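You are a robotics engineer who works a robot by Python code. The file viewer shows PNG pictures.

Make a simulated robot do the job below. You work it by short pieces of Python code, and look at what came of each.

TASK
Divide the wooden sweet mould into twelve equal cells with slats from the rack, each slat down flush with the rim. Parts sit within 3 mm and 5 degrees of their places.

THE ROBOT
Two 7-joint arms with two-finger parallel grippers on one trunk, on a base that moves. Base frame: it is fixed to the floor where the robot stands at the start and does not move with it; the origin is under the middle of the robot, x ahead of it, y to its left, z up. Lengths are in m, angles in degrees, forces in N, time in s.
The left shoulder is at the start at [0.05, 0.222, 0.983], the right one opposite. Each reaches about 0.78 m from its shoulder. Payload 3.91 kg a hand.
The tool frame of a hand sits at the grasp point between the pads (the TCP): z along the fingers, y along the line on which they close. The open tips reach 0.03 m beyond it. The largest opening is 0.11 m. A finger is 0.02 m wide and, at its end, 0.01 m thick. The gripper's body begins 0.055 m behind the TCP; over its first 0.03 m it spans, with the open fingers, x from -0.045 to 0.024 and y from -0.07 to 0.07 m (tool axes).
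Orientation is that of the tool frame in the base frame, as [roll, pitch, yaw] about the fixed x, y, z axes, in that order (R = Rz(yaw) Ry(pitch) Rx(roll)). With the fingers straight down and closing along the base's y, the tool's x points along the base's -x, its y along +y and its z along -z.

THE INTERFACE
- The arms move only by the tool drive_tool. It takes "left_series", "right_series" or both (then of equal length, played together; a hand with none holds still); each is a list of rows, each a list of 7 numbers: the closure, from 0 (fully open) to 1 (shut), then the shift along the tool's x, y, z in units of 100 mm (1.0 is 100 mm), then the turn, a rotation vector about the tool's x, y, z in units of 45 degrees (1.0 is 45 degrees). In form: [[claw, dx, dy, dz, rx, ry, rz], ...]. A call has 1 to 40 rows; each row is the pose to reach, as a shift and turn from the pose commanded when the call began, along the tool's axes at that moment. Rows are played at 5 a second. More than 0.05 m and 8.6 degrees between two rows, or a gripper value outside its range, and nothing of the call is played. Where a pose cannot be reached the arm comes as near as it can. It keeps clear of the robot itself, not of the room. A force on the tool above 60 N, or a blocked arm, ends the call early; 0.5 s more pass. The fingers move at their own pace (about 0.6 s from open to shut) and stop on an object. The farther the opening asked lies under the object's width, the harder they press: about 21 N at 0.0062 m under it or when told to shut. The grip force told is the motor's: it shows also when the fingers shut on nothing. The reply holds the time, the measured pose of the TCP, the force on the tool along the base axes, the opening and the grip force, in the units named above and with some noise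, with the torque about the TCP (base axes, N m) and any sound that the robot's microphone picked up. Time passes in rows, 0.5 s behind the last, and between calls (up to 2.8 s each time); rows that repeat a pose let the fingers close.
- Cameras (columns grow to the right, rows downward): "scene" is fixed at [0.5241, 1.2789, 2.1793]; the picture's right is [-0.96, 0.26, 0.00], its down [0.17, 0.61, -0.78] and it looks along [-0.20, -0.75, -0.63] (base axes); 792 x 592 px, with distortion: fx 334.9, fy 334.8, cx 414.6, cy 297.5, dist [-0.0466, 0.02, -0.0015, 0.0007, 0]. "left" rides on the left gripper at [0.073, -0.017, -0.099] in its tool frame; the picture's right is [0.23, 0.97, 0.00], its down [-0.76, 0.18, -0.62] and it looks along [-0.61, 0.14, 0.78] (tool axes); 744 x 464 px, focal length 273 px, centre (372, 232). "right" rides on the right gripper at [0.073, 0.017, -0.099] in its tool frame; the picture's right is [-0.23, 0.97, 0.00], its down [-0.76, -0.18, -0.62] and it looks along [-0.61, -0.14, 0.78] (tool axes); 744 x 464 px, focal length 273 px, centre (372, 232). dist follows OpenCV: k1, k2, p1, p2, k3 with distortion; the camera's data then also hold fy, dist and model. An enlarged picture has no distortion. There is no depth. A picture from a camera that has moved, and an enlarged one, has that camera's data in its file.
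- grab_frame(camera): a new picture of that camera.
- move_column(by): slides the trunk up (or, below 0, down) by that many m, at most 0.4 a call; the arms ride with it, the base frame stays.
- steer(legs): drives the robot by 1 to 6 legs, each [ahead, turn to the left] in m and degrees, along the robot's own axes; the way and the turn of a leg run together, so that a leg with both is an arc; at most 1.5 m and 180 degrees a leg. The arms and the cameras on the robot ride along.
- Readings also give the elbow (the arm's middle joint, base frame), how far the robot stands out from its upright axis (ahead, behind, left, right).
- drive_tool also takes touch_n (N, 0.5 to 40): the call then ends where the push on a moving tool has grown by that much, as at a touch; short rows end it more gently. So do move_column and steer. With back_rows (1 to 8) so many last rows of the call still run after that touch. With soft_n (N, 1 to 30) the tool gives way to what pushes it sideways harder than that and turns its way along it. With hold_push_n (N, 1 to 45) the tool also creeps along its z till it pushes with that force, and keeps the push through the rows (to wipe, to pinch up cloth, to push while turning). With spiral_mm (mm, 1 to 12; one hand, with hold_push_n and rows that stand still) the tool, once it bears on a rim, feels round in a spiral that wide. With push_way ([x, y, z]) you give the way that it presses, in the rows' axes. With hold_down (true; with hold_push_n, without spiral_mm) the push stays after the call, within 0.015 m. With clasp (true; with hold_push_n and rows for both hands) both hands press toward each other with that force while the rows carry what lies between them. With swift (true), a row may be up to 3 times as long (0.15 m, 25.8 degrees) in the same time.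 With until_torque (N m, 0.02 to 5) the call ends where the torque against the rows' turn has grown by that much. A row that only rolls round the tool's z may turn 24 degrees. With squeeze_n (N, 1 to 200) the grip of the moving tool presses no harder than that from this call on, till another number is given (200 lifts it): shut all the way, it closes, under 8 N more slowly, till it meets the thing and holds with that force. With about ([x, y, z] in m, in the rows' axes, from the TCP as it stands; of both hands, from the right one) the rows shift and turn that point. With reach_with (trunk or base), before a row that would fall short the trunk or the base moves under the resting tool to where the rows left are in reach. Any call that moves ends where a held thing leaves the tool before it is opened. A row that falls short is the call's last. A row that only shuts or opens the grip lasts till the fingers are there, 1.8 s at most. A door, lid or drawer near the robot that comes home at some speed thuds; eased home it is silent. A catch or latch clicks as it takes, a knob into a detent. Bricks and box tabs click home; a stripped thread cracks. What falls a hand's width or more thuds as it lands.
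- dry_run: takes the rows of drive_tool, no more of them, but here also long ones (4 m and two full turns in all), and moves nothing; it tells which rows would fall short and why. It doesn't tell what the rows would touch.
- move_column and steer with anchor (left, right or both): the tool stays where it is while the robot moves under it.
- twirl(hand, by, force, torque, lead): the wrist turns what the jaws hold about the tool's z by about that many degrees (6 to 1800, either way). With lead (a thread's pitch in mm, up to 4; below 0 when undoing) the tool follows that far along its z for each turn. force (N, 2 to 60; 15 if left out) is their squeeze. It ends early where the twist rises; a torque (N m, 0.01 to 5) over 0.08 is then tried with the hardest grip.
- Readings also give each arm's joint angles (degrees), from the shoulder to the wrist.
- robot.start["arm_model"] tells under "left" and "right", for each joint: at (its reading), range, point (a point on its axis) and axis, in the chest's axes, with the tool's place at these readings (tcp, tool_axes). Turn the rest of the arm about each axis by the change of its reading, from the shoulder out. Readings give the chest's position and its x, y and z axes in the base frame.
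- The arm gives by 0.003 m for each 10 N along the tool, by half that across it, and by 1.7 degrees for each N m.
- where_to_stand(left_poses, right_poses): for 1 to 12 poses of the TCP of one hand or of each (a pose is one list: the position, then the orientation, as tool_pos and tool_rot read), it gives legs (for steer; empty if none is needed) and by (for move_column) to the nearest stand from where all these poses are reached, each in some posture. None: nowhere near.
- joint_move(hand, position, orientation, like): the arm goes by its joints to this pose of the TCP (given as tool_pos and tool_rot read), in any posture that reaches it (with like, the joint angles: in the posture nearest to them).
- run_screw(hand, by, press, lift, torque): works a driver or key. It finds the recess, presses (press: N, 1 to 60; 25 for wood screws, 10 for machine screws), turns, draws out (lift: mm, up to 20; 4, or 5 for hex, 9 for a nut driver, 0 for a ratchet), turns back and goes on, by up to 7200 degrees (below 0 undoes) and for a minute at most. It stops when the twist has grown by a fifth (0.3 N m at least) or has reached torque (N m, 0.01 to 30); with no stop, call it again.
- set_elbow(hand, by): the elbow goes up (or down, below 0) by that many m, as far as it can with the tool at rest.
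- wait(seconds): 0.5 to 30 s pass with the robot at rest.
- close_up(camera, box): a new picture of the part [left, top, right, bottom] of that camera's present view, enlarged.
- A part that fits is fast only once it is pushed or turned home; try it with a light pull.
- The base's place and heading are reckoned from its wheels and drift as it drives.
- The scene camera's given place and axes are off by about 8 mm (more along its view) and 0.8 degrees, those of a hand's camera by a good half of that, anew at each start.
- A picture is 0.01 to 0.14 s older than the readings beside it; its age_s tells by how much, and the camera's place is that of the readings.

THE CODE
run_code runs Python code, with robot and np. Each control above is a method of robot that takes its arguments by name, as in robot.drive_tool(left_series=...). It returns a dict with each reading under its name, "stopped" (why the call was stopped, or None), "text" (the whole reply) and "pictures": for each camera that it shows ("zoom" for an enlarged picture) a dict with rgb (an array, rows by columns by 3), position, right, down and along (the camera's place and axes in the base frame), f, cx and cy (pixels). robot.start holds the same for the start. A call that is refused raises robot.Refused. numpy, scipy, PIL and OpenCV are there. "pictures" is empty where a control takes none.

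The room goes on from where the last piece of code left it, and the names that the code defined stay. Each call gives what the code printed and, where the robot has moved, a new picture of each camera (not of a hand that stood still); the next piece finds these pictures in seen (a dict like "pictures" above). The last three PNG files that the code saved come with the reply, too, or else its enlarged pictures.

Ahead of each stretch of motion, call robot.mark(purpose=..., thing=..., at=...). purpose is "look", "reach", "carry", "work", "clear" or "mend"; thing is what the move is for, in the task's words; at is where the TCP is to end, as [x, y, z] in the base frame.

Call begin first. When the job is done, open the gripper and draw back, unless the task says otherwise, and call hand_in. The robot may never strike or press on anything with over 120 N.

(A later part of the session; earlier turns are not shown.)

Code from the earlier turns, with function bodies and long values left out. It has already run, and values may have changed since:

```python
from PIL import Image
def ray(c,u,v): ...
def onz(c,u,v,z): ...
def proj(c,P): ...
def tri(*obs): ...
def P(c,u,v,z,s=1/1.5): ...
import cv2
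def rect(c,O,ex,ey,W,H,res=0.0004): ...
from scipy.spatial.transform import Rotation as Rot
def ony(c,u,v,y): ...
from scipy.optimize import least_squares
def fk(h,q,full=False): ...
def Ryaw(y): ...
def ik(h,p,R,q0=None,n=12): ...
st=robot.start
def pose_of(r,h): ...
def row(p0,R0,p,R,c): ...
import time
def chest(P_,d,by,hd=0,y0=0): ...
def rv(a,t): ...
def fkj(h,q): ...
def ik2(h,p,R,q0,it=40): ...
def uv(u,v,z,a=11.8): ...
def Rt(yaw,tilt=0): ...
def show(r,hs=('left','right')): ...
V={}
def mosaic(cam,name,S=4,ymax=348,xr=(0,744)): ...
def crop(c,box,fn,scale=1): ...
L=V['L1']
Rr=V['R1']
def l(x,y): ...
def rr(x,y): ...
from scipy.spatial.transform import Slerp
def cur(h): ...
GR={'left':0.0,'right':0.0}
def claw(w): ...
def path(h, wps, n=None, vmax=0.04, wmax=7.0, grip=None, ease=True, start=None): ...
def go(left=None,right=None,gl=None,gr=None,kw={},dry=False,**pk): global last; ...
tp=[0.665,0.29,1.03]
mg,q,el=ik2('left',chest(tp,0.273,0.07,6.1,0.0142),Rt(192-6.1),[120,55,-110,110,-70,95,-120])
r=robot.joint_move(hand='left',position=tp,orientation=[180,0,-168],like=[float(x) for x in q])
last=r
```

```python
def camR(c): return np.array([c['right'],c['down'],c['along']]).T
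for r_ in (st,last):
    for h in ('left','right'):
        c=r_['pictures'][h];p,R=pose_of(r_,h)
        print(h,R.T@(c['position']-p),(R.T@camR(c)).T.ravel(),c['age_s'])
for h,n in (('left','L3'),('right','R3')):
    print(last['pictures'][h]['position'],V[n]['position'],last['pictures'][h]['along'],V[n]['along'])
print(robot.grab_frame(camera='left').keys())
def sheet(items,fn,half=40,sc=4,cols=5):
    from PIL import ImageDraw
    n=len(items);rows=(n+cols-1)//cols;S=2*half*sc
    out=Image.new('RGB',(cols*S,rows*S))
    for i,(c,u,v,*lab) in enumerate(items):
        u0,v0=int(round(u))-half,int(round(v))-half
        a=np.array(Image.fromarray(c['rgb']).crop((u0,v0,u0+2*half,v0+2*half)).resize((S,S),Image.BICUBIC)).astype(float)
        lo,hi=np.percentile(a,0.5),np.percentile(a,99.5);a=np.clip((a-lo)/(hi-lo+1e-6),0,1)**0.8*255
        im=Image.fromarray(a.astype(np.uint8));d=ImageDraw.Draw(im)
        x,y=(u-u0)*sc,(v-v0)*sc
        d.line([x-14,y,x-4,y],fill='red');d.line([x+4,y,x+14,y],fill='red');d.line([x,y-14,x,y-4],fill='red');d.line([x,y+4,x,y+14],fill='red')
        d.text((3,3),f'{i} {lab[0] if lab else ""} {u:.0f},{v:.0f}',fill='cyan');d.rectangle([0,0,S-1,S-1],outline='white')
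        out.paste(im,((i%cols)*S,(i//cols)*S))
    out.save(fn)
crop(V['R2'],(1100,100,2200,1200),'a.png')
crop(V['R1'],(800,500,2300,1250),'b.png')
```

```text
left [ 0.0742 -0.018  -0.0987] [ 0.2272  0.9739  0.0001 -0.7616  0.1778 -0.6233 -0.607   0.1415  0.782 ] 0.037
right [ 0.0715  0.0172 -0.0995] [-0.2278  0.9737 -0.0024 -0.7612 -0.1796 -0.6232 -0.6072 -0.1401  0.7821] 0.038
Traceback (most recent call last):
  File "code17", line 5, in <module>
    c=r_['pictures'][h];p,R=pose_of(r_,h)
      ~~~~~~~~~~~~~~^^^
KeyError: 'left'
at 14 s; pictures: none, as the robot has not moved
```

```python
for h,n in (('left','L3'),('right','R3')):
    c=V[n];p,R=pose_of(last,h)
    print(h,R.T@(c['position']-p),(R.T@camR(c)).T.ravel())
    print(seen[h]['position'],V[n]['position'],seen[h]['along'],V[n]['along'])
def sheet(items,fn,half=40,sc=4,cols=5):
    from PIL import ImageDraw
    n=len(items);rows=(n+cols-1)//cols;S=2*half*sc
    out=Image.new('RGB',(cols*S,rows*S))
    for i,(c,u,v,*lab) in enumerate(items):
        u0,v0=int(round(u))-half,int(round(v))-half
        a=np.array(Image.fromarray(c['rgb']).crop((u0,v0,u0+2*half,v0+2*half)).resize((S,S),Image.BICUBIC)).astype(float)
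        lo,hi=np.percentile(a,0.5),np.percentile(a,99.5);a=np.clip((a-lo)/(hi-lo+1e-6),0,1)**0.8*255
        im=Image.fromarray(a.astype(np.uint8));d=ImageDraw.Draw(im)
        x,y=(u-u0)*sc,(v-v0)*sc
        d.line([x-14,y,x-4,y],fill='red');d.line([x+4,y,x+14,y],fill='red');d.line([x,y-14,x,y-4],fill='red');d.line([x,y+4,x,y+14],fill='red')
        d.text((3,3),f'{i} {lab[0] if lab else ""} {u:.0f},{v:.0f}',fill='cyan');d.rectangle([0,0,S-1,S-1],outline='white')
        out.paste(im,((i%cols)*S,(i//cols)*S))
    out.save(fn)
crop(V['R2'],(1100,100,2200,1200),'a.png')
crop(V['R1'],(800,500,2300,1250),'b.png')
```

```text
left [ 0.0734 -0.0187 -0.0989] [ 0.2263  0.9741 -0.0003 -0.7622  0.177  -0.6227 -0.6065  0.1412  0.7824]
[0.7398 0.3796 1.0507] [0.7398 0.3796 1.0507] [ 0.5653  0.2718 -0.7788] [ 0.5653  0.2718 -0.7788]
right [ 0.073   0.0168 -0.1   ] [-0.2268  0.9739 -0.0013 -0.7609 -0.178  -0.624  -0.6079 -0.1405  0.7814]
[ 0.6978 -0.2077  1.0603] [ 0.6978 -0.2077  1.0603] [ 0.0067 -0.6232 -0.782 ] [ 0.0067 -0.6232 -0.782 ]
at 14 s; pictures: a.png, b.png
```

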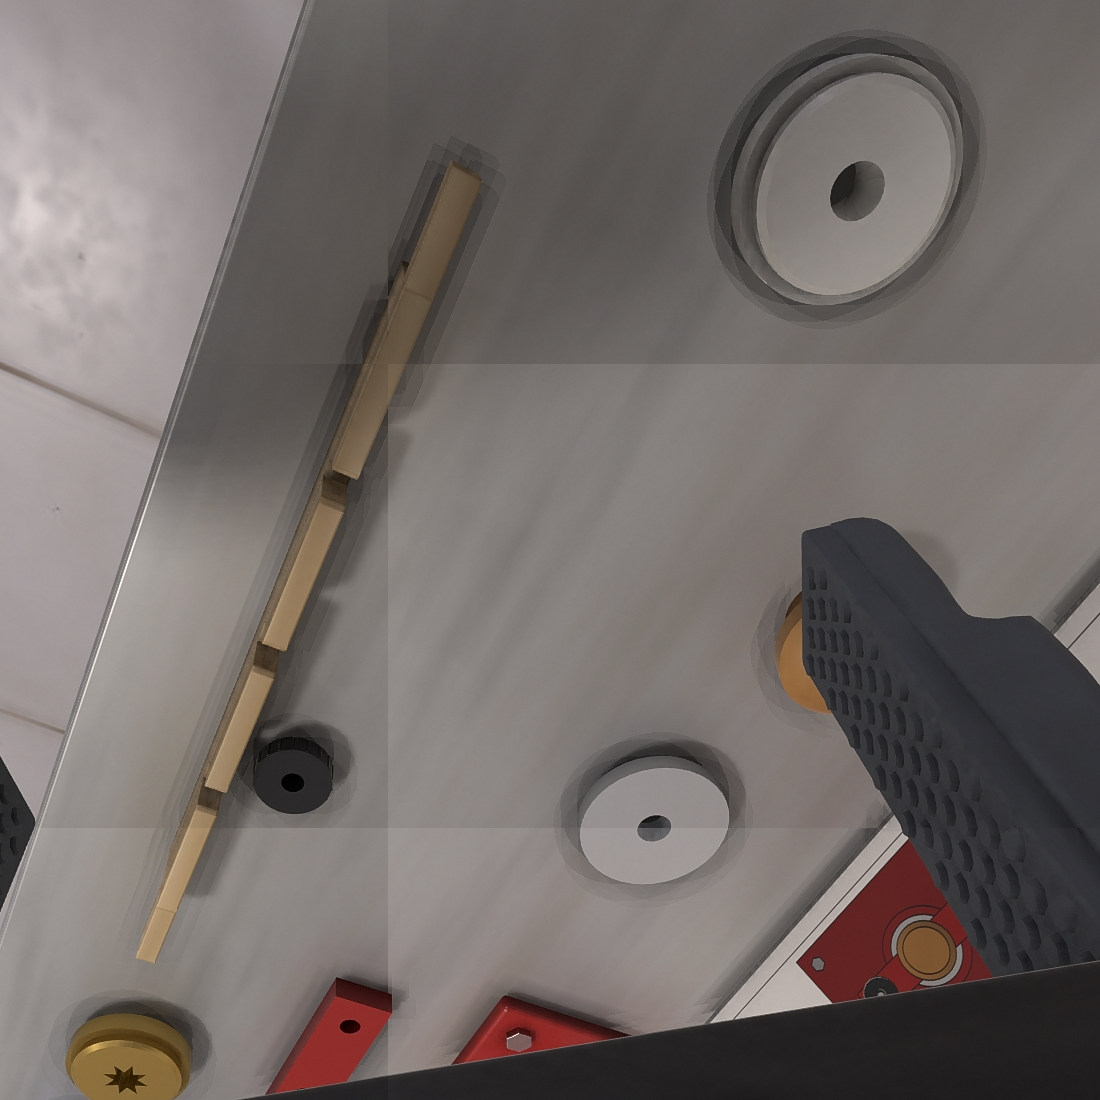

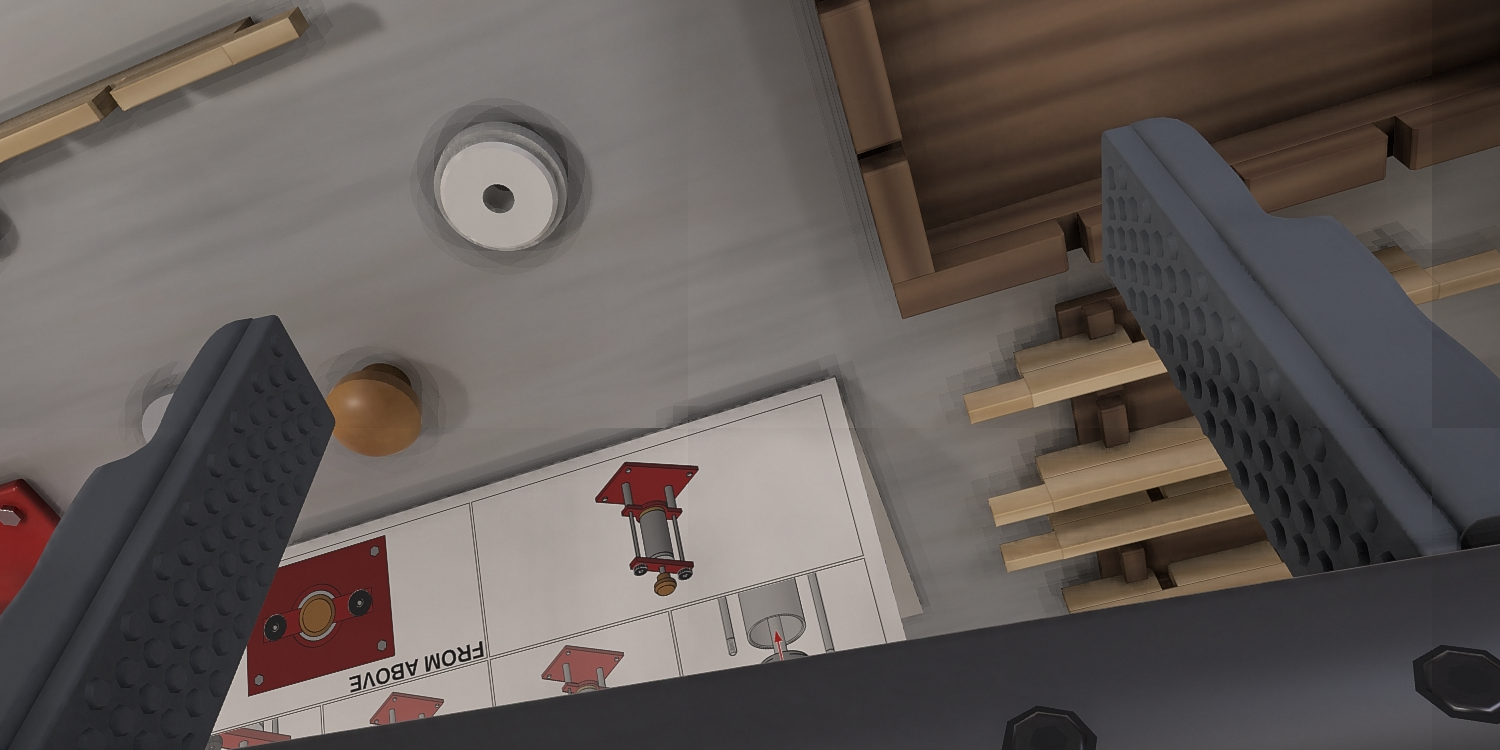

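```python
sa,ca=0.2270,0.9739
def mount(h):
    s=1 if h=='left' else -1
    r=np.array([s*sa,ca,0]);al=np.array([-0.6070,s*0.1415,0.7820]);r/=np.linalg.norm(r);al-=r*(al@r);al/=np.linalg.norm(al)
    return np.array([0.073,-s*0.017,-0.099]),np.array([r,np.cross(al,r),al]).T
def orth(R): u,_,vt=np.linalg.svd(R);return u@vt
def toolpose(c):
    m,Rm=mount(c['cam']);R=orth(camR(c))@Rm.T
    return c['position']-R@m,R
for n in V: V[n]['tp'],V[n]['tR']=toolpose(V[n])
for n,w in dict(L1=.1102,L2=.1102,L3=.07,R1=.1098,R2=.1098,R3=.0697).items(): V[n]['w']=w
# parameters: name -> [value, prior mean, prior sd]
PR={}
def par(n,v,sd): PR[n]=[v,v,sd]
for h in ('left','right'):
    for a in 'xyz': par(h+'_t'+a,0,0.004);par(h+'_r'+a,0,0.008)
def addview(n,sp=0.0003,sr=0.001):
    for a in 'xyz': par(n+'_t'+a,0,sp);par(n+'_r'+a,0,sr)
for n in V: addview(n)
def addobj(n,x,y,z,yaw,sp=0.02,tilt=1e-5):
    par(n+'_x',x,sp);par(n+'_y',y,sp);par(n+'_z',z,sp);par(n+'_a',np.radians(yaw),0.1);par(n+'_rx',0,tilt);par(n+'_ry',0,tilt)
addobj('M',0.669,0.198,0.855,12.3)
addobj('l1',0.8065,0.413,0.836,12.1);addobj('l2',0.696,-0.284,0.836,104)
for n,x,y in [('s1',0.85,0.238),('s2',0.92,0.253),('s3',0.955,0.26),('s4',1.025,0.275)]: addobj(n,x,y,0.846,102)
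for n,v in dict(A=.108,B=.138,w=.02,H=.055,D=.036,LL=.149,LB=.118,SL=.119,SB=.088,t=.009,h=.036,th=.014,xf=.009,zf=.03,pl=.06,ps=.031,nw=.0105).items(): par(n,v,0.005)
PR['zf'][2]=0.001
def G(): return {k:v[0] for k,v in PR.items()}
def vec(g,n): return np.array([g[n+'x'],g[n+'y'],g[n+'z']])
def rvm(v):
    t=np.linalg.norm(v);return np.eye(3) if t<1e-12 else rv(v/t,t)
def tool_of(g,n):
    c=V[n];return c['tp']+vec(g,n+'_t'),rvm(vec(g,n+'_r'))@c['tR']
def cam_in_tool(g,h):
    m,Rm=mount(h);return m+vec(g,h+'_t'),rvm(vec(g,h+'_r'))@Rm
def cam_of(g,n):
    p,R=tool_of(g,n);m,Rm=cam_in_tool(g,V[n]['cam']);return p+R@m,R@Rm
def obj_of(g,o):
    return vec(g,o+'_'),rv(np.array([0,0,1.]),g[o+'_a'])@rvm(np.array([g[o+'_rx'],g[o+'_ry'],0]))
def world(g,n,o,X):
    X=np.array(X,float)
    if o=='W': return X
    if o=='T': p,R=tool_of(g,n)
    elif o[0]=='@':
        p,R=tool_of(g,n);a,b=obj_of(g,o);R=R@np.diag([1,-1,-1]);p,R=p+R@a,R@b
    else: p,R=obj_of(g,o)
    return X@R.T+p
def pj(g,n,Xw):
    p,R=cam_of(g,n);q=(Xw-p)@R;c=V[n]
    return q[...,:2]/q[...,2:]*c['f']+[c['cx'],c['cy']]
PT=[]
def pt(n,o,ex,u,v,off=(0,0),s=1,sd=2.0): PT.append((n,o,compile(ex,'e','eval'),ex,np.array([u/s+off[0],v/s+off[1]]),sd))
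def ev(g,n,code): return eval(code,{'W':V[n].get('w',0)/2},g)
o=(900,200)
for ex,u,v in [('-A,-B,0',48,81),('-A,B,0',767,173),('A,B,0',674,632),('-A+w,-B+w,0',104,139),('-A+w,B-w,0',714,222),('A-w,B-w,0',644,599),('A-w,-B+w,0',161,547),('-A,-B,-H',101,59),('-A,B,-H',752,149),('A-w,-B+w,-D',179,513)]: pt('L1','M',ex,u,v,o)
for ob,ex,u,v in [('l1','-LL,t/2,0',781,486),('l1','LL,t/2,0',679,895),('l1','LL,-t/2,0',668,893),('s1','-SL,-t/2,0',191,688),('s1','SL,-t/2,0',616,730),('s2','-SL,-t/2,0',203,782),('s2','SL,-t/2,0',600,820),('s3','-SL,-t/2,0',209,825),('s3','SL,-t/2,0',592,861),('s4','-SL,-t/2,0',219,903),('s4','SL,-t/2,0',578,935)]: pt('L1',ob,ex,u,v,o)
pt('L1','l2','LL,-t/2,0',487,184,(0,100));pt('L1','l2','LL,t/2,0',478,160,(0,100))
o=(1500,0)
for ex,u,v in [('-A,-B,0',49,257),('A,-B,0',203,818),('-A+w,-B+w,0',124,313),('A-w,-B+w,0',233,771),('A-w,B-w,0',868,584),('A-w,B-w,-D',812,553)]: pt('R1','M',ex,u,v,o)
for ob,ex,u,v in [('l1','-LL,t/2,0',1036,349),('l1','LL,t/2,0',905,965),('s1','-SL,-t/2,0',273,923),('s1','SL,-t/2,0',814,778),('s2','-SL,-t/2,0',296,1026),('s3','-SL,-t/2,0',307,1071)]: pt('R1',ob,ex,u,v,o)
o=(400,400)
for ex,u,v in [('LL,-t/2,0',699,137),('LL,t/2,0',688,117),('-LL,-t/2,0',121,380),('-LL,t/2,0',105,365)]: pt('R1','l2',ex,u,v,o)
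o=(300,0)
for ob,ex,u,v in [('M','A,-B,0',204,498),('M','A-w,-B+w,0',249,455),('M','A-w,B-w,0',991,608),('M','A,B,0',1025,660),('M','A-w,-B+w,-D',314,421),('l1','-LL,t/2,0',1199,463),('l1','-LB,t/2,0',1167,543),('l1','-LB,-t/2,0',1146,538),('s1','SL,-t/2,0',932,783),('s2','SL,-t/2,0',899,892),('T','xf,-W,zf',593,487),('T','-xf,-W,zf',595,598),('T','xf,W,zf',1270,631),('T','-xf,W,zf',1222,718)]: pt('L2',ob,ex,u,v,o,0.8)
o=(500,0)
for ob,ex,u,v in [('M','A,B,0',667,10),('l1','LL,t/2,0',695,848),('l1','LL,-t/2,0',673,845),('l1','LB,t/2,0',708,786),('l1','LB,-t/2,0',684,783),('s1','SL,-t/2,0',523,422),('s1','SL,t/2,0',524,389),('T','xf,-W,zf',565,515),('T','xf,W,zf',1000,607),('T','-xf,W,zf',958,695)]: pt('L3',ob,ex,u,v,o,0.8)
o=(800,0)
for ob,ex,u,v in [('l2','-LL,t/2,0',602,843),('l2','-LL,-t/2,0',624,839),('l2','-LB,t/2,0',585,781),('l2','-LB,-t/2,0',609,777),('T','xf,-W,zf',329,628),('T','-xf,-W,zf',370,717),('T','xf,W,zf',752,533)]: pt('R3',ob,ex,u,v,o,0.8)
o=(1100,100)
for ob,ex,u,v in [('l2','LL,t/2,0',451,167),('l2','LL,-t/2,0',481,181),('l2','LB,t/2,0',405,289),('l2','LB,-t/2,0',432,301),('l2','-LL,t/2,0',136,958),('l2','-LL,-t/2,0',154,964)]: pt('R2',ob,ex,u,v,o)
o=(800,500)
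for ex,u,v in [('xf,-W,zf',276,315),('-xf,-W,zf',335,424),('xf,W,zf',1102,132),('-xf,W,zf',1104,265)]: pt('R1','T',ex,u,v,o)
def free(n,X):
    for a,v in zip('xyz',X): par(n+a,v,0.05)
    return f'{n}x,{n}y,{n}z'
e=free('f1',[0.69,-0.05,0.82]);pt('R1','W',e,498,198.5,(800,500));pt('R2','W',e,857.5,191,(1100,100))
e=free('f2',[0.74,-0.34,0.81]);pt('R1','W',e,349,336,(400,400));pt('R2','W',e,292.5,782.5,(1100,100));pt('R3','W',e,645,573,(800,0),0.8);pt('L1','W',e,26,184,(0,100))
e=free('f3',[0.83,-0.25,0.81]);pt('R2','W',e,654,828,(1100,100));pt('R3','W',e,1139,352,(800,0),0.8)
e=free('f4',[0.87,0.05,0.80]);pt('R1','W',e,836,377,(800,500));pt('L2','W',e,234,561,(300,0),0.8)
ED=[];EXTRA=[]
def resid(g,views=None):
    out=[]
    for n,o,code,ex,uvv,sd in PT:
        if views is None or n in views: out.append((pj(g,n,world(g,n,o,ev(g,n,code)))-uvv)/sd)
    for n,o,code,ex,pts,sd in ED:
        if views is None or n in views:
            ab=pj(g,n,world(g,n,o,ev(g,n,code)));d=ab[1]-ab[0];nn=np.array([-d[1],d[0]])/np.linalg.norm(d)
            out.append((pts-ab[0])@nn/sd)
    for f in EXTRA: out.append(np.atleast_1d(f(g)))
    return np.concatenate(out)
def solve(keys=None,views=None,nfev=12):
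    keys=keys or [k for k in PR if PR[k][2]>2e-5];g=G()
    mu=np.array([PR[k][1] for k in keys]);sd=np.array([PR[k][2] for k in keys])
    def f(x):
        g.update(zip(keys,mu+x*sd));r=resid(g,views)
        return np.r_[r/np.sqrt(np.sqrt(1+(r/1.5)**2)),x]
    o=least_squares(f,(np.array([g[k] for k in keys])-mu)/sd,max_nfev=nfev,diff_step=None,x_scale='jac')
    for k,v in zip(keys,mu+o.x*sd): PR[k][0]=float(v)
    C=np.linalg.inv(o.jac.T@o.jac);global SD;SD=dict(zip(keys,np.sqrt(np.diag(C))*sd))
    print('cost',round(o.cost,1),'n',len(o.fun)-len(keys))
def rep(pre):
    for p in pre:
        ks=[k for k in PR if (k.startswith(p+'_') or k==p) and PR[k][2]>2e-5]
        print(' '.join(f"{k}={np.degrees(PR[k][0]):.2f}°({np.degrees(SD.get(k,0)):.2f})" if ('_r' in k or k.endswith('_a')) else f"{k}={PR[k][0]*1000:.1f}({SD.get(k,0)*1000:.1f})" for k in ks))
t=time.time();solve();print(time.time()-t)
rep(['left','right','M','l1','l2','s1','s2','s3','s4']+list(V))
print({k:round(PR[k][0]*1000,1) for k in 'A B w H D LL LB SL t xf zf'.split()})
g=G()
for n,o,code,ex,uvv,sd in PT:
    e=pj(g,n,world(g,n,o,ev(g,n,code)))-uvv
    if np.linalg.norm(e)>3: print(n,o,ex,e.round(1))
```

```text
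cost 54.3 n 180
41.001750469207764
left_tx=-0.0(0.3) left_rx=-0.06°(0.09) left_ty=2.7(0.3) left_ry=-0.34°(0.10) left_tz=2.4(1.0) left_rz=0.27°(0.07)
right_tx=0.3(0.3) right_rx=-0.37°(0.08) right_ty=1.1(0.3) right_ry=0.51°(0.10) right_tz=2.0(1.0) right_rz=0.63°(0.08)
M_x=669.1(0.4) M_y=201.1(0.4) M_z=855.1(1.2) M_a=11.70°(0.09)
l1_x=810.6(0.9) l1_y=411.3(0.7) l1_z=831.7(1.6) l1_a=12.19°(0.14)
l2_x=688.3(0.4) l2_y=-283.2(0.7) l2_z=831.9(1.4) l2_a=103.18°(0.10)
s1_x=849.5(0.9) s1_y=238.9(0.5) s1_z=840.4(1.5) s1_a=101.59°(0.27)
s2_x=918.7(2.8) s2_y=252.9(0.9) s2_z=840.9(3.0) s2_a=101.62°(0.39)
s3_x=954.7(3.4) s3_y=260.3(1.0) s3_z=840.1(3.4) s3_a=101.36°(0.53)
s4_x=1025.4(4.6) s4_y=274.8(1.2) s4_z=839.5(4.1) s4_a=101.22°(0.69)
L1_tx=-0.1(0.3) L1_rx=-0.03°(0.05) L1_ty=-0.1(0.3) L1_ry=0.00°(0.05) L1_tz=0.2(0.3) L1_rz=-0.04°(0.05)
R1_tx=-0.1(0.3) R1_rx=-0.02°(0.05) R1_ty=-0.1(0.3) R1_ry=0.03°(0.05) R1_tz=-0.1(0.3) R1_rz=-0.03°(0.05)
L2_tx=0.3(0.3) L2_rx=0.06°(0.05) L2_ty=0.3(0.3) L2_ry=-0.03°(0.05) L2_tz=0.1(0.3) L2_rz=0.02°(0.05)
R2_tx=0.2(0.3) R2_rx=0.01°(0.05) R2_ty=0.1(0.3) R2_ry=-0.04°(0.05) R2_tz=0.1(0.3) R2_rz=0.01°(0.05)
L3_tx=-0.2(0.3) L3_rx=-0.02°(0.06) L3_ty=-0.3(0.3) L3_ry=0.03°(0.06) L3_tz=-0.1(0.3) L3_rz=-0.00°(0.06)
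R3_tx=0.0(0.3) R3_rx=-0.00°(0.06) R3_ty=-0.0(0.3) R3_ry=0.00°(0.06) R3_tz=-0.1(0.3) R3_rz=0.00°(0.06)
{'A': 108.0, 'B': 138.5, 'w': 18.2, 'H': 57.0, 'D': 34.1, 'LL': 149.7, 'LB': 119.6, 'SL': 119.2, 't': 7.9, 'xf': 9.6, 'zf': 29.6}
L1 M -A,B,0 [2.4 6.5]
R1 M -A,-B,0 [ 3.2 16.1]
L2 M A-w,-B+w,0 [3.2 2. ]
L2 s1 SL,-t/2,0 [-1.8  2.6]
L3 M A,B,0 [-40.3  -0.4]
L3 T xf,-W,zf [3.  1.7]
L3 T xf,W,zf [-3.8 -2. ]
R3 T xf,W,zf [-2.9  1.3]
R2 W f1x,f1y,f1z [-0.   3.1]
at 14 s; pictures: none, as the robot has not moved
```

```python
PT=[p for p in PT if not((p[0],p[3]) in [('L3','A,B,0'),('R1','-A,-B,0'),('L1','-A,B,0')] and p[1]=='M')]
def rect2(n,o,O,ex,ey,W,H,res=0.0001,grid=0.01,gain=True):
    g=G();xs,ys=np.meshgrid((np.arange(int(round(W/res)))+.5)*res,(np.arange(int(round(H/res)))+.5)*res)
    X=np.array(O)+xs[...,None]*np.array(ex)+ys[...,None]*np.array(ey)
    m=(pj(g,n,world(g,n,o,X))-0.5).astype(np.float32)
    im=cv2.remap(V[n]['rgb'],m[...,0],m[...,1],cv2.INTER_CUBIC)
    if gain:
        hi=np.percentile(im,99.5);im=(np.clip(im/max(hi,1),0,1)**0.8*255).astype(np.uint8)
    if grid:
        for x in np.arange(0,W,0.001):
            k=int(round(x/res));L_=14 if abs(x/grid-round(x/grid))<1e-6 else 5
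            if L_==14 or res<0.00016: im[:L_,k:k+1]=(0,255,255)
        for y in np.arange(0,H,0.001):
            k=int(round(y/res));L_=14 if abs(y/grid-round(y/grid))<1e-6 else 5
            if L_==14 or res<0.00016: im[k:k+1,:L_]=(0,255,255)
    return im
g=G();t_=g['t']
a=rect2('L3','s1',[-0.0,t_/2,0.005],[1,0,0],[0,0,-1],0.13,0.045)
b=rect2('R1','l1',[-0.155,-t_/2,0.005],[1,0,0],[0,0,-1],0.13,0.045)
c=rect2('L2','M',[g['A']-g['w'],0,0.005],[0,1,0],[0,0,-1],0.13,0.045)
Image.fromarray(np.vstack([a,b,c])).save('a.png')
a=rect2('L2','M',[-0.05,0.115,0],[1,0,0],[0,1,0],0.10,0.03)
b=rect2('L2','M',[-0.05,-0.145,0],[1,0,0],[0,1,0],0.10,0.03)
c=rect2('R1','M',[-0.115,-0.08,0],[0,1,0],[1,0,0],0.10,0.03)
d=rect2('R3','l2',[-0.02,-0.015,0],[1,0,0],[0,1,0],0.10,0.03)
Image.fromarray(np.vstack([a,b,c,d])).save('b.png')
```

```text
at 14 s; pictures: a.png, b.png
```

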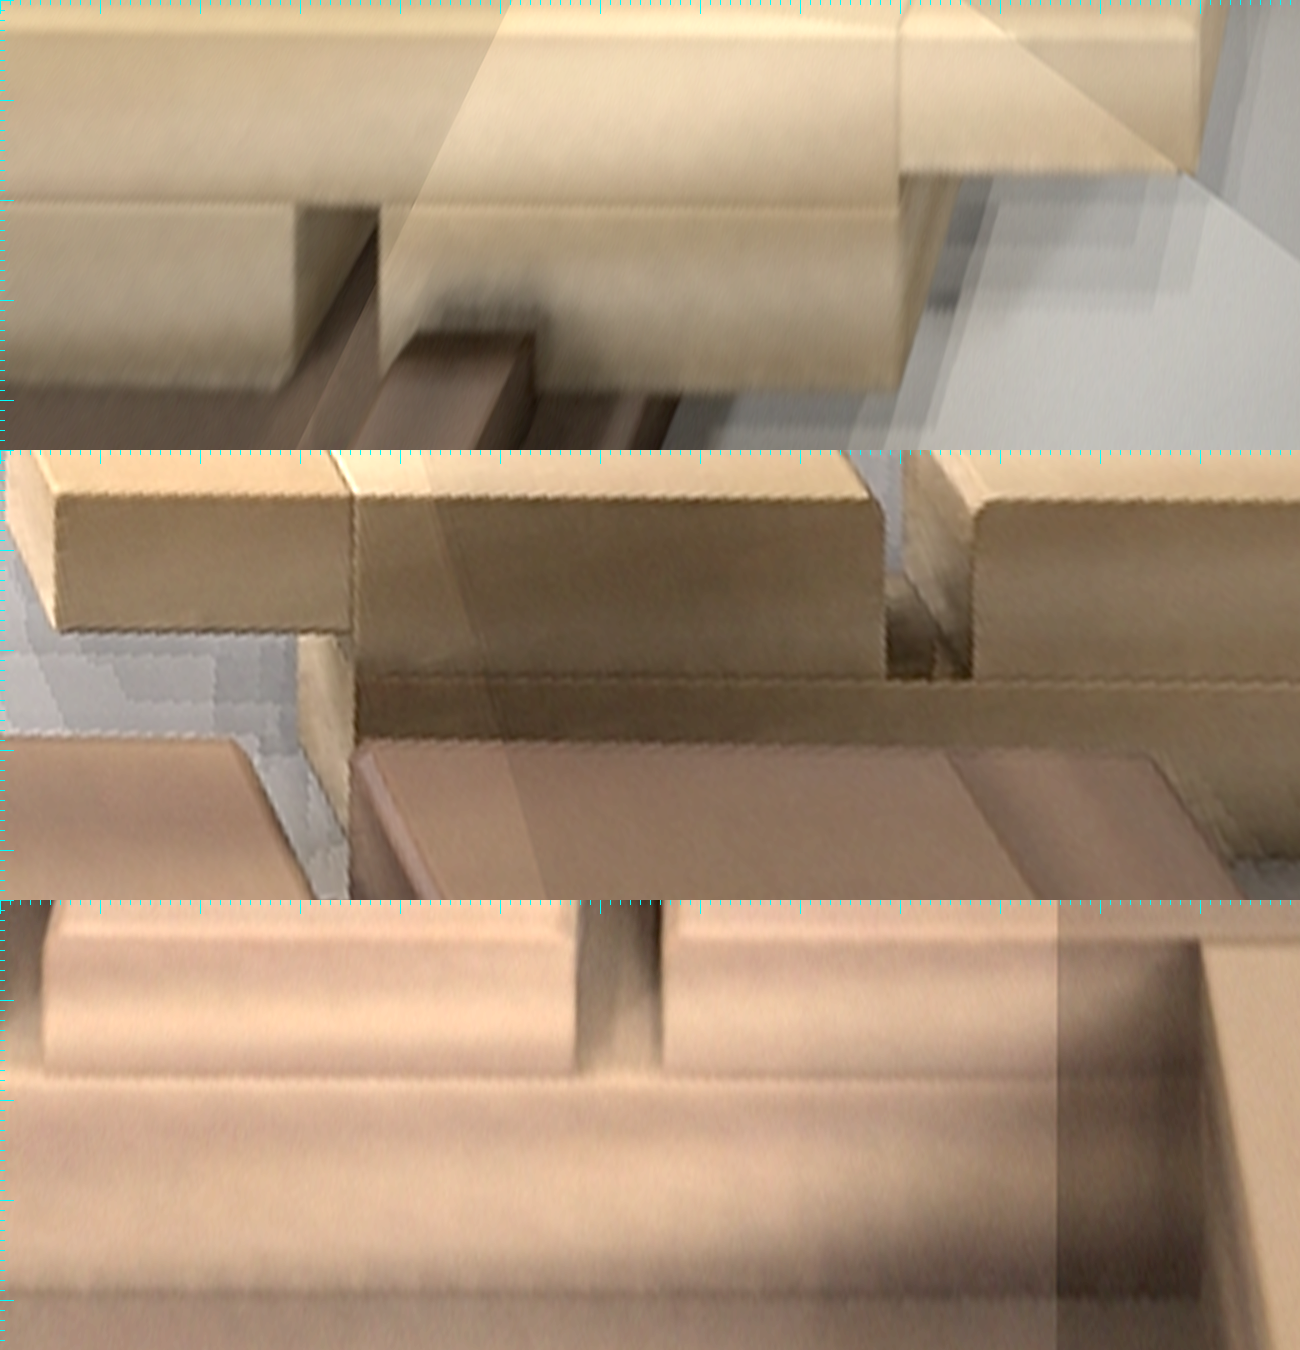

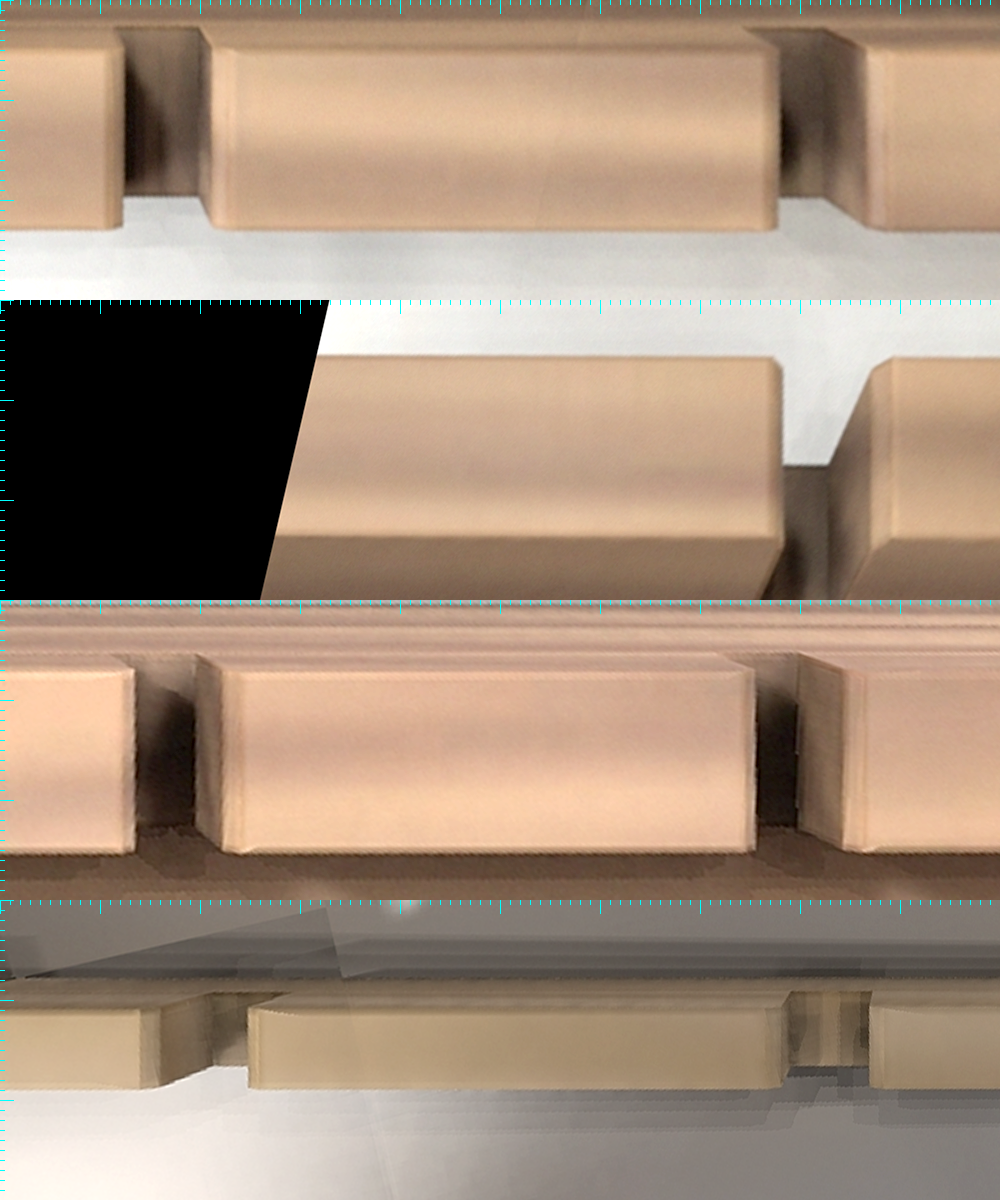

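```python
src=r'''
from scipy.ndimage import map_coordinates,gaussian_filter1d
def notch(c,top,d):
    s='-' if top=='0' else '+'
    return [(f'{c}-nw/2-ch',top),(f'{c}-nw/2',f'{top}{s}ch'),(f'{c}-nw/2',f'{top}{s}{d}'),(f'{c}+nw/2',f'{top}{s}{d}'),(f'{c}+nw/2',f'{top}{s}ch'),(f'{c}+nw/2+ch',top)]
def prisms(o):
    # list of (profile clockwise [(s,z)], axis of s, lo, hi)
    k=o.lstrip('@')[0]
    if k=='l': return [([('-LL','0')]+notch('-pl','0','nd')+notch('0','0','nd')+notch('pl','0','nd')+[('LL','0'),('LL','-th'),('LB','-th'),('LB','-h'),('-LB','-h'),('-LB','-th'),('-LL','-th')],0,'-t/2','t/2')]
    if k=='s':
        ns=notch('0','-h','nd') if o.startswith('s2') else notch('-ps','-h','nd')+notch('ps','-h','nd')
        return [([('-SL','0'),('SL','0'),('SL','-th'),('SB','-th'),('SB','-h')]+ns[::-1]+[('-SB','-h'),('-SB','-th'),('-SL','-th')],0,'-t/2','t/2')]
    if k=='M':
        a=[('-B','0')]+notch('-plm','0','th')+notch('0','0','th')+notch('plm','0','th')+[('B','0'),('B','-H'),('-B','-H')]
        b=[('-A','0')]+notch('-psm','0','th')+notch('psm','0','th')+[('A','0'),('A','-H'),('-A','-H')]
        return [(a,1,'-A','-A+w'),(a,1,'A-w','A'),(b,0,'-B','-B+w'),(b,0,'B-w','B'),([('-A','-D'),('A','-D'),('A','-H'),('-A','-H')],0,'-B','B')]
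    if k=='T':
        f=[('-xf-.001','.06'),('xf+.001','.06'),('xf+.001','-zf-.001'),('-xf-.001','-zf-.001')]
def X3(s,y,z,ax): return f'({s},{y},{z})' if ax==0 else f'({y},{s},{z})'
def geom(g,n,o):
    out=[]
    for prof,ax,lo,hi in prisms(o):
        P2=np.array([[eval(a,{},g),eval(b,{},g)] for a,b in prof],float)
        O=world(g,n,o,np.zeros(3));E=world(g,n,o,np.eye(3))-O
        if ax==1: E=E[[1,0,2]]
        out.append((P2,eval(lo,{},g),eval(hi,{},g),O,E,prof,ax,lo,hi,o))
    return out
def inpoly(P2,x,z):
    a=P2;b=np.roll(P2,-1,0);x=x[:,None];z=z[:,None]
    with np.errstate(all='ignore'):
        return (((a[:,1]>z)!=(b[:,1]>z))&(x<(b[:,0]-a[:,0])*(z-a[:,1])/(b[:,1]-a[:,1])+a[:,0])).sum(1)%2==1
def hidden(pr,C,X,eps=0.0012):
    P2,lo,hi,O,E=pr[:5];c=E@(C-O);x=(X-O)@E.T;d=x-c;tm=1-eps/np.linalg.norm(d,axis=1);h=np.zeros(len(X),bool)
    with np.errstate(all='ignore'):
        for y in (lo,hi):
            t=(y-c[1])/d[:,1];q=c+d*t[:,None];h|=(t>0)&(t<tm)&inpoly(P2,q[:,0],q[:,2])
        a=P2;e=np.roll(P2,-1,0)-P2;w_=a-c[[0,2]]
        den=d[:,0:1]*e[:,1]-d[:,2:3]*e[:,0]
        t=(w_[:,0]*e[:,1]-w_[:,1]*e[:,0])/den;s=(w_[:,0]*d[:,2:3]-w_[:,1]*d[:,0:1])/den;y=c[1]+t*d[:,1:2]
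        h|=((t>0)&(t<tm[:,None])&(s>0)&(s<1)&(y>lo)&(y<hi)).any(1)
    return h
def handprisms(g,n):
    p,R=tool_of(g,n);W=V[n]['w']/2;out=[]
    for s in (1,-1):
        for (z0,z1,th,xw) in ((0.031,0.006,0.012,0.0112),(0.010,-0.06,0.021,0.013)):
            y=sorted([s*(W-0.0005),s*(W+th)])
            out.append((np.array([[-xw,z0],[xw,z0],[xw,z1],[-xw,z1]]),y[0],y[1],p,R.T))
    return out
def bodymask(n,uv):
    if V[n]['cam']=='left': return (uv[:,1]>1005+(uv[:,0]-540)*0.131)
    return (uv[:,1]>1025+(2350-uv[:,0])*0.145)
def edges(n,objs,occ=(),rng=6,step=9,thr=2.0,creases=False,sd=0.8):
    global ED
    g=G();c=V[n];C,_=cam_of(g,n);prs=[p for o in objs for p in geom(g,n,o)]
    allp=prs+[p for o in occ for p in geom(g,n,o)]+(handprisms(g,n) if c['cam']!='scene' else [])
    if 'lg' not in c: c['lg']=np.log(cv2.GaussianBlur(c['rgb'].astype(np.float32),(0,0),0.8)+12).astype(np.float32)*100
    I=c['lg'];H_,W_=I.shape[:2];ED=[e for e in ED if not(e[0]==n and e[1] in objs)]
    for P2,lo,hi,O,E,prof,ax,los,his,o in prs:
        if o[0]=='M' and len(P2)==4: continue
        cl=E@(C-O);N=len(P2);e=np.roll(P2,-1,0)-P2;nr=np.c_[-e[:,1],e[:,0]]
        ff=((cl[[0,2]]-P2)*nr).sum(1)>0;cand=[]
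        for i in range(N):
            j=(i+1)%N
            for ys,cap in ((los,cl[1]<lo),(his,cl[1]>hi)):
                if ff[i]!=cap or (creases and ff[i] and cap): cand.append((X3(prof[i][0],ys,prof[i][1],ax),X3(prof[j][0],ys,prof[j][1],ax)))
            cvx=e[i-1,0]*e[i,1]-e[i-1,1]*e[i,0]<0
            if cvx and ff[i]!=ff[i-1]: cand.append((X3(prof[i][0],los,prof[i][1],ax),X3(prof[i][0],his,prof[i][1],ax)))
        for a,b in cand:
            ex=f'[{a},{b}]';code=compile(ex,'e','eval');ab=world(g,n,o,ev(g,n,code));Lw=np.linalg.norm(ab[1]-ab[0])
            if Lw<0.004: continue
            m=max(4,int(Lw/0.0002));s=np.linspace(0.0012/Lw,1-0.0012/Lw,m);X=ab[0]+s[:,None]*(ab[1]-ab[0])
            _,Rc=cam_of(g,n);X=X[(X-C)@Rc[:,2]>0.03]
            if len(X)<2: continue
            uv=pj(g,n,X);ok=(uv[:,0]>14)&(uv[:,0]<W_-14)&(uv[:,1]>14)&(uv[:,1]<H_-14)&~bodymask(n,uv);X=X[ok];uv=uv[ok]
            if len(X)<2: continue
            dist=np.linalg.norm(uv-uv[0],axis=1)
            if dist[-1]<4: continue
            tg=(uv[-1]-uv[0])/dist[-1];nn=np.array([-tg[1],tg[0]])
            k=np.unique(np.searchsorted(dist,np.linspace(min(2,dist[-1]/2),dist[-1]-min(2,dist[-1]/2),max(2,min(40,int(dist[-1]/step)+1)))).clip(0,len(X)-1));X=X[k];uv=uv[k]
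            hid=np.zeros(len(X),bool);off=np.cross(ab[1]-ab[0],X-C);off/=np.linalg.norm(off,axis=1)[:,None]
            h1=hid.copy();h2=hid.copy()
            for p in allp:
                h1|=hidden(p,C,X+off*0.0004,0.0025);h2|=hidden(p,C,X-off*0.0004,0.0025)
                if p[3] is not O: hid|=hidden(p,C,X+off*0.001,0.004)|hidden(p,C,X-off*0.001,0.004)
            hid|=h1&h2
            if o[0]=='M':  # drop edges that lie flush on a neighbouring wall
                for p in prs:
                    if p[9]==o and p[3] is not O:
                        x=(X-p[3])@p[4].T
                        if len(p[0])>4: hid|=(x[:,1]>p[1]+0.0005)&(x[:,1]<p[2]-0.0005)&(np.abs(x[:,0])<p[0][:,0].max()-0.0005)
            uv=uv[~hid]
            if len(uv)==0: continue
            rr_=np.arange(-rng-2,rng+2.01,0.5);tt=np.arange(-3,3.1,1.5)
            Q=uv[:,None,None,:]+rr_[None,:,None,None]*nn+tt[None,None,:,None]*tg
            tile=(Q[...,0]//744+10*(Q[...,1]//464)).reshape(len(uv),-1);same=tile.min(1)==tile.max(1)
            pr=np.stack([map_coordinates(I[...,ch_],[Q[...,1]-.5,Q[...,0]-.5],order=1).mean(2) for ch_ in range(3)],-1)
            d=gaussian_filter1d(pr,1.5,axis=1,order=1)*2;lum=d.mean(-1);gm=np.sqrt(lum**2+9*((d-lum[...,None])**2).mean(-1))
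            sc=gm*np.exp(-0.5*(rr_/(rng*0.9))**2);sc[:,:4]=0;sc[:,-4:]=0;i=sc.argmax(1);r_=np.arange(len(uv))
            y0,y1,y2=gm[r_,i-1],gm[r_,i],gm[r_,np.minimum(i+1,len(rr_)-1)]
            good=same&(y1>thr)&(y1>=y0*0.97)&(y1>=y2*0.97)&(i>4)&(i<len(rr_)-5)
            dl=rr_[i]+0.5*np.clip(0.5*(y0-y2)/np.minimum(y0-2*y1+y2,-1e-6),-1,1)
            pts=(uv+dl[:,None]*nn)[good]
            if len(pts): ED.append((n,o,code,ex,pts,sd*np.sqrt(max(1,len(pts)/5))))
class TD(dict):
    def __getitem__(s,k): s.used.add(k);return dict.__getitem__(s,k)
def blocks(views):
    Bk={}
    for it in PT:
        if views is None or it[0] in views: Bk.setdefault((it[0],it[1]),[[],[]])[0].append(it)
    for it in ED:
        if views is None or it[0] in views: Bk.setdefault((it[0],it[1]),[[],[]])[1].append(it)
    out=[]
    for (n,o),(ps,es) in Bk.items():
        code=compile('['+','.join([f'({p[3]})' for p in ps]+['*'+e[3] for e in es])+']','e','eval')
        uvp=np.array([p[4] for p in ps]).reshape(-1,2);sp=np.array([p[5] for p in ps]).reshape(-1,1)
        idx=np.concatenate([np.full(len(e[4]),i) for i,e in enumerate(es)]) if es else np.zeros(0,int)
        pts=np.vstack([e[4] for e in es]) if es else np.zeros((0,2));se=np.array([e[5] for e in es])[idx] if es else np.zeros(0)
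        def f(g,n=n,o=o,code=code,uvp=uvp,sp=sp,idx=idx,pts=pts,se=se,k=len(ps)):
            X=world(g,n,o,ev(g,n,code));p,R=cam_of(g,n);q=(X-p)@R;c=V[n]
            a=((q[:k,:2]/q[:k,2:]*c['f']+[c['cx'],c['cy']]-uvp)/sp).ravel()
            ln=np.cross(q[k::2],q[k+1::2]);ln=(ln/np.linalg.norm(ln[:,:2],axis=1)[:,None])[idx]
            b=((pts-[c['cx'],c['cy']])*ln[:,:2]).sum(1)+ln[:,2]*c['f']
            return np.r_[a,b/se]
        out.append((f,np.r_[np.full(2*len(ps),1.5),1.0/se],(n,o)))
    for f in EXTRA: out.append((lambda g,f=f:np.atleast_1d(f(g)),1e3,('x','x')))
    return out
def solve(keys=None,views=None,it=5,verbose=True):
    global SD
    keys=keys or [k for k in PR if PR[k][2]>2e-5];ki={k:i for i,k in enumerate(keys)};g=G();bl=blocks(views);dep=[]
    for f,_,_ in bl:
        td=TD(g);td.used=set();f(td);dep.append([k for k in td.used if k in ki])
    mu=np.array([PR[k][1] for k in keys]);sd=np.array([PR[k][2] for k in keys])
    for k_ in range(it):
        x=np.array([g[k] for k in keys]);Hs=np.diag(1/sd**2);gr=(x-mu)/sd**2
        for (f,cs,_),d in zip(bl,dep):
            if not d: continue
            r0=f(g);J=np.zeros((len(r0),len(d)))
            for j,k in enumerate(d):
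                v=g[k];g[k]=v+1e-6;J[:,j]=(f(g)-r0)/1e-6;g[k]=v
            wt=1/(1+(r0/cs/(3 if k_==0 else 1.5))**2);ii=[ki[k] for k in d]
            Hs[np.ix_(ii,ii)]+=J.T@(J*wt[:,None]);gr[ii]+=J.T@(wt*r0)
        x=x-np.linalg.solve(Hs,gr);g.update(zip(keys,map(float,x)))
    for k in keys: PR[k][0]=g[k]
    SD=dict(zip(keys,np.sqrt(np.diag(np.linalg.inv(Hs)))))
    if verbose: print('median px:',' '.join(f'{nm[0]}/{nm[1]}:{np.median(np.abs(f(g)/cs)):.2f}({len(f(g))})' for f,cs,nm in bl if nm[0]!='x' and nm[1] not in 'TW'))
def overlay(n,fn,box=None,scale=1,objs=()):
    g=G();im=V[n]['rgb'].copy();im=(np.clip(im/np.percentile(im,99.5),0,1)**0.8*255).astype(np.uint8)
    for o in objs:
        for P2,lo,hi,O,E,*_ in geom(g,n,o):
            for y in (lo,hi):
                X=O+np.c_[P2[:,0],np.full(len(P2),y),P2[:,1]]@E;X=np.vstack([X,X[:1]])
                X=np.vstack([np.linspace(a,b,12) for a,b in zip(X[:-1],X[1:])]);p,R=cam_of(g,n);ok=(X-p)@R[:,2]>0.02;uv=((pj(g,n,X)-.5)*16).clip(-1e6,1e6).astype(int)
                for i in range(len(X)-1):
                    if ok[i] and ok[i+1]: cv2.line(im,tuple(map(int,uv[i])),tuple(map(int,uv[i+1])),(0,200,255),1,cv2.LINE_AA,4)
    for e in ED:
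        if e[0]==n:
            p,R=cam_of(g,n);q=(world(g,n,e[1],ev(g,n,e[2]))-p)@R;ln=np.cross(q[0],q[1]);ln/=np.linalg.norm(ln[:2]);c=V[n]
            rs=(e[4]-[c['cx'],c['cy']])@ln[:2]+ln[2]*c['f']
            for p_,r_ in zip(e[4],rs): cv2.circle(im,(int(p_[0]),int(p_[1])),2,(0,255,0) if abs(r_)<1.5 else (255,0,0),-1)
    crop(dict(rgb=im),box or (0,0,im.shape[1],im.shape[0]),fn,scale)
'''
exec(src)
for n,v in dict(nw=.0086,ch=.0015,nd=.018,th=.0135,h=.035,pl=.062,plm=.062,ps=.033,psm=.033,SB=.0893).items(): par(n,v,0.001)
PR['ch'][2]=1e-5
for s_ in ('s1','s2','s3','s4'): PR[s_+'_rx'][2]=0.03
OB={'L1':['M','l1','l2','s1','s2','s3','s4'],'L2':['M','l1','s1','s2'],'L3':['M','l1','s1','s2','s3','s4'],'R1':['M','l1','l2','s1','s2','s3','s4'],'R2':['l2'],'R3':['l2']}
EXTRA[:]=[lambda g:[(g[o+'_z']-g['h']-(g['M_z']-g['H']))/0.0003 for o in ('l1','l2')],lambda g:[(g[o+'_z']-g['s1_z'])/0.0003 for o in ('s2','s3','s4')]]
t=time.time()
for rg in (7,4):
    for n in OB: edges(n,OB[n],rng=rg)
    solve()
print(time.time()-t)
DIM='A B w H D LL LB SL SB t h th nd nw pl plm ps psm xf zf'.split()
def dims(): print({k:round(PR[k][0]*1000,2) for k in DIM})
rep(['left','right','M','l1','l2','s1','s2','s3','s4']+list(V));dims()
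overlay('L1','a.png',(900,200,1900,1200),1.2);overlay('L2','b.png',(300,0,2000,1250),0.8);overlay('R1','c.png',(1500,0,2650,1150))
```

```text
median px: L1/M:0.15(316) L1/l1:0.12(116) L1/s1:0.23(97) L1/s2:0.25(100) L1/s3:0.21(71) L1/s4:0.21(55) L1/l2:0.20(121) R1/M:0.17(339) R1/l1:0.12(106) R1/s1:0.27(45) R1/s2:0.24(42) R1/s3:0.38(39) R1/l2:0.15(151) L2/M:0.18(315) L2/l1:0.19(141) L2/s1:0.37(83) L2/s2:0.22(96) L3/l1:0.11(182) L3/s1:0.23(145) R3/l2:0.17(185) R2/l2:0.23(179) L3/M:0.92(8) L3/s2:0.79(46) L3/s3:0.33(92) L3/s4:0.16(37) R1/s4:0.12(23)
median px: L1/M:0.16(314) L1/l1:0.11(120) L1/s1:0.23(100) L1/s2:0.12(103) L1/s3:0.26(68) L1/s4:0.17(58) L1/l2:0.15(121) R1/M:0.14(338) R1/l1:0.10(109) R1/s1:0.30(43) R1/s2:0.28(43) R1/s3:0.25(39) R1/l2:0.15(152) L2/M:0.22(324) L2/l1:0.12(143) L2/s1:0.28(85) L2/s2:0.18(96) L3/l1:0.14(186) L3/s1:0.23(170) R3/l2:0.17(187) R2/l2:0.22(179) L3/M:0.54(4) L3/s2:0.24(94) L3/s3:0.28(75) L3/s4:0.23(43) R1/s4:0.21(23)
40.3750638961792
left_tx=0.3(0.2) left_rx=0.06°(0.04) left_ty=3.0(0.2) left_ry=-0.48°(0.04) left_tz=2.4(1.0) left_rz=0.28°(0.04)
right_tx=0.7(0.2) right_rx=-0.46°(0.05) right_ty=0.9(0.2) right_ry=0.35°(0.05) right_tz=2.0(1.0) right_rz=0.63°(0.05)
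M_x=669.4(0.2) M_y=200.8(0.2) M_z=857.7(1.0) M_a=11.79°(0.03)
l1_x=810.7(0.3) l1_y=410.8(0.3) l1_z=833.4(1.0) l1_a=12.09°(0.04)
l2_x=688.8(0.3) l2_y=-282.4(0.3) l2_z=833.7(1.0) l2_a=103.12°(0.04)
s1_x=850.2(0.3) s1_y=238.5(0.2) s1_z=841.9(1.0) s1_a=101.78°(0.04) s1_rx=-0.04°(0.15)
s2_x=920.6(0.4) s2_y=253.1(0.2) s2_z=841.9(1.0) s2_a=101.79°(0.05) s2_rx=-0.29°(0.24)
s3_x=955.9(0.4) s3_y=260.6(0.3) s3_z=841.7(1.0) s3_a=101.80°(0.06) s3_rx=0.09°(0.38)
s4_x=1026.2(0.5) s4_y=275.2(0.3) s4_z=841.8(1.0) s4_a=101.76°(0.08) s4_rx=-0.44°(0.41)
L1_tx=-0.5(0.2) L1_rx=0.01°(0.04) L1_ty=-0.0(0.2) L1_ry=-0.00°(0.04) L1_tz=0.2(0.2) L1_rz=0.00°(0.03)
R1_tx=-0.3(0.2) R1_rx=-0.06°(0.05) R1_ty=-0.3(0.2) R1_ry=0.00°(0.05) R1_tz=0.0(0.2) R1_rz=-0.01°(0.04)
L2_tx=0.5(0.2) L2_rx=0.04°(0.04) L2_ty=0.7(0.2) L2_ry=-0.00°(0.04) L2_tz=0.2(0.2) L2_rz=-0.02°(0.03)
R2_tx=0.4(0.2) R2_rx=0.01°(0.05) R2_ty=0.3(0.2) R2_ry=-0.06°(0.05) R2_tz=0.2(0.2) R2_rz=-0.03°(0.04)
L3_tx=-0.2(0.2) L3_rx=-0.05°(0.04) L3_ty=-0.7(0.2) L3_ry=0.00°(0.04) L3_tz=-0.2(0.2) L3_rz=-0.00°(0.04)
R3_tx=0.1(0.2) R3_rx=0.04°(0.05) R3_ty=0.1(0.2) R3_ry=-0.02°(0.05) R3_tz=-0.4(0.2) R3_rz=0.02°(0.04)
{'A': 107.69, 'B': 137.73, 'w': 17.78, 'H': 60.19, 'D': 35.26, 'LL': 149.21, 'LB': 119.19, 'SL': 119.32, 'SB': 89.32, 't': 7.92, 'h': 36.06, 'th': 14.12, 'nd': 18.13, 'nw': 8.69, 'pl': 61.93, 'plm': 61.97, 'ps': 32.69, 'psm': 32.67, 'xf': 9.57, 'zf': 29.53}
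at 14 s; pictures: a.png, b.png, c.png
```

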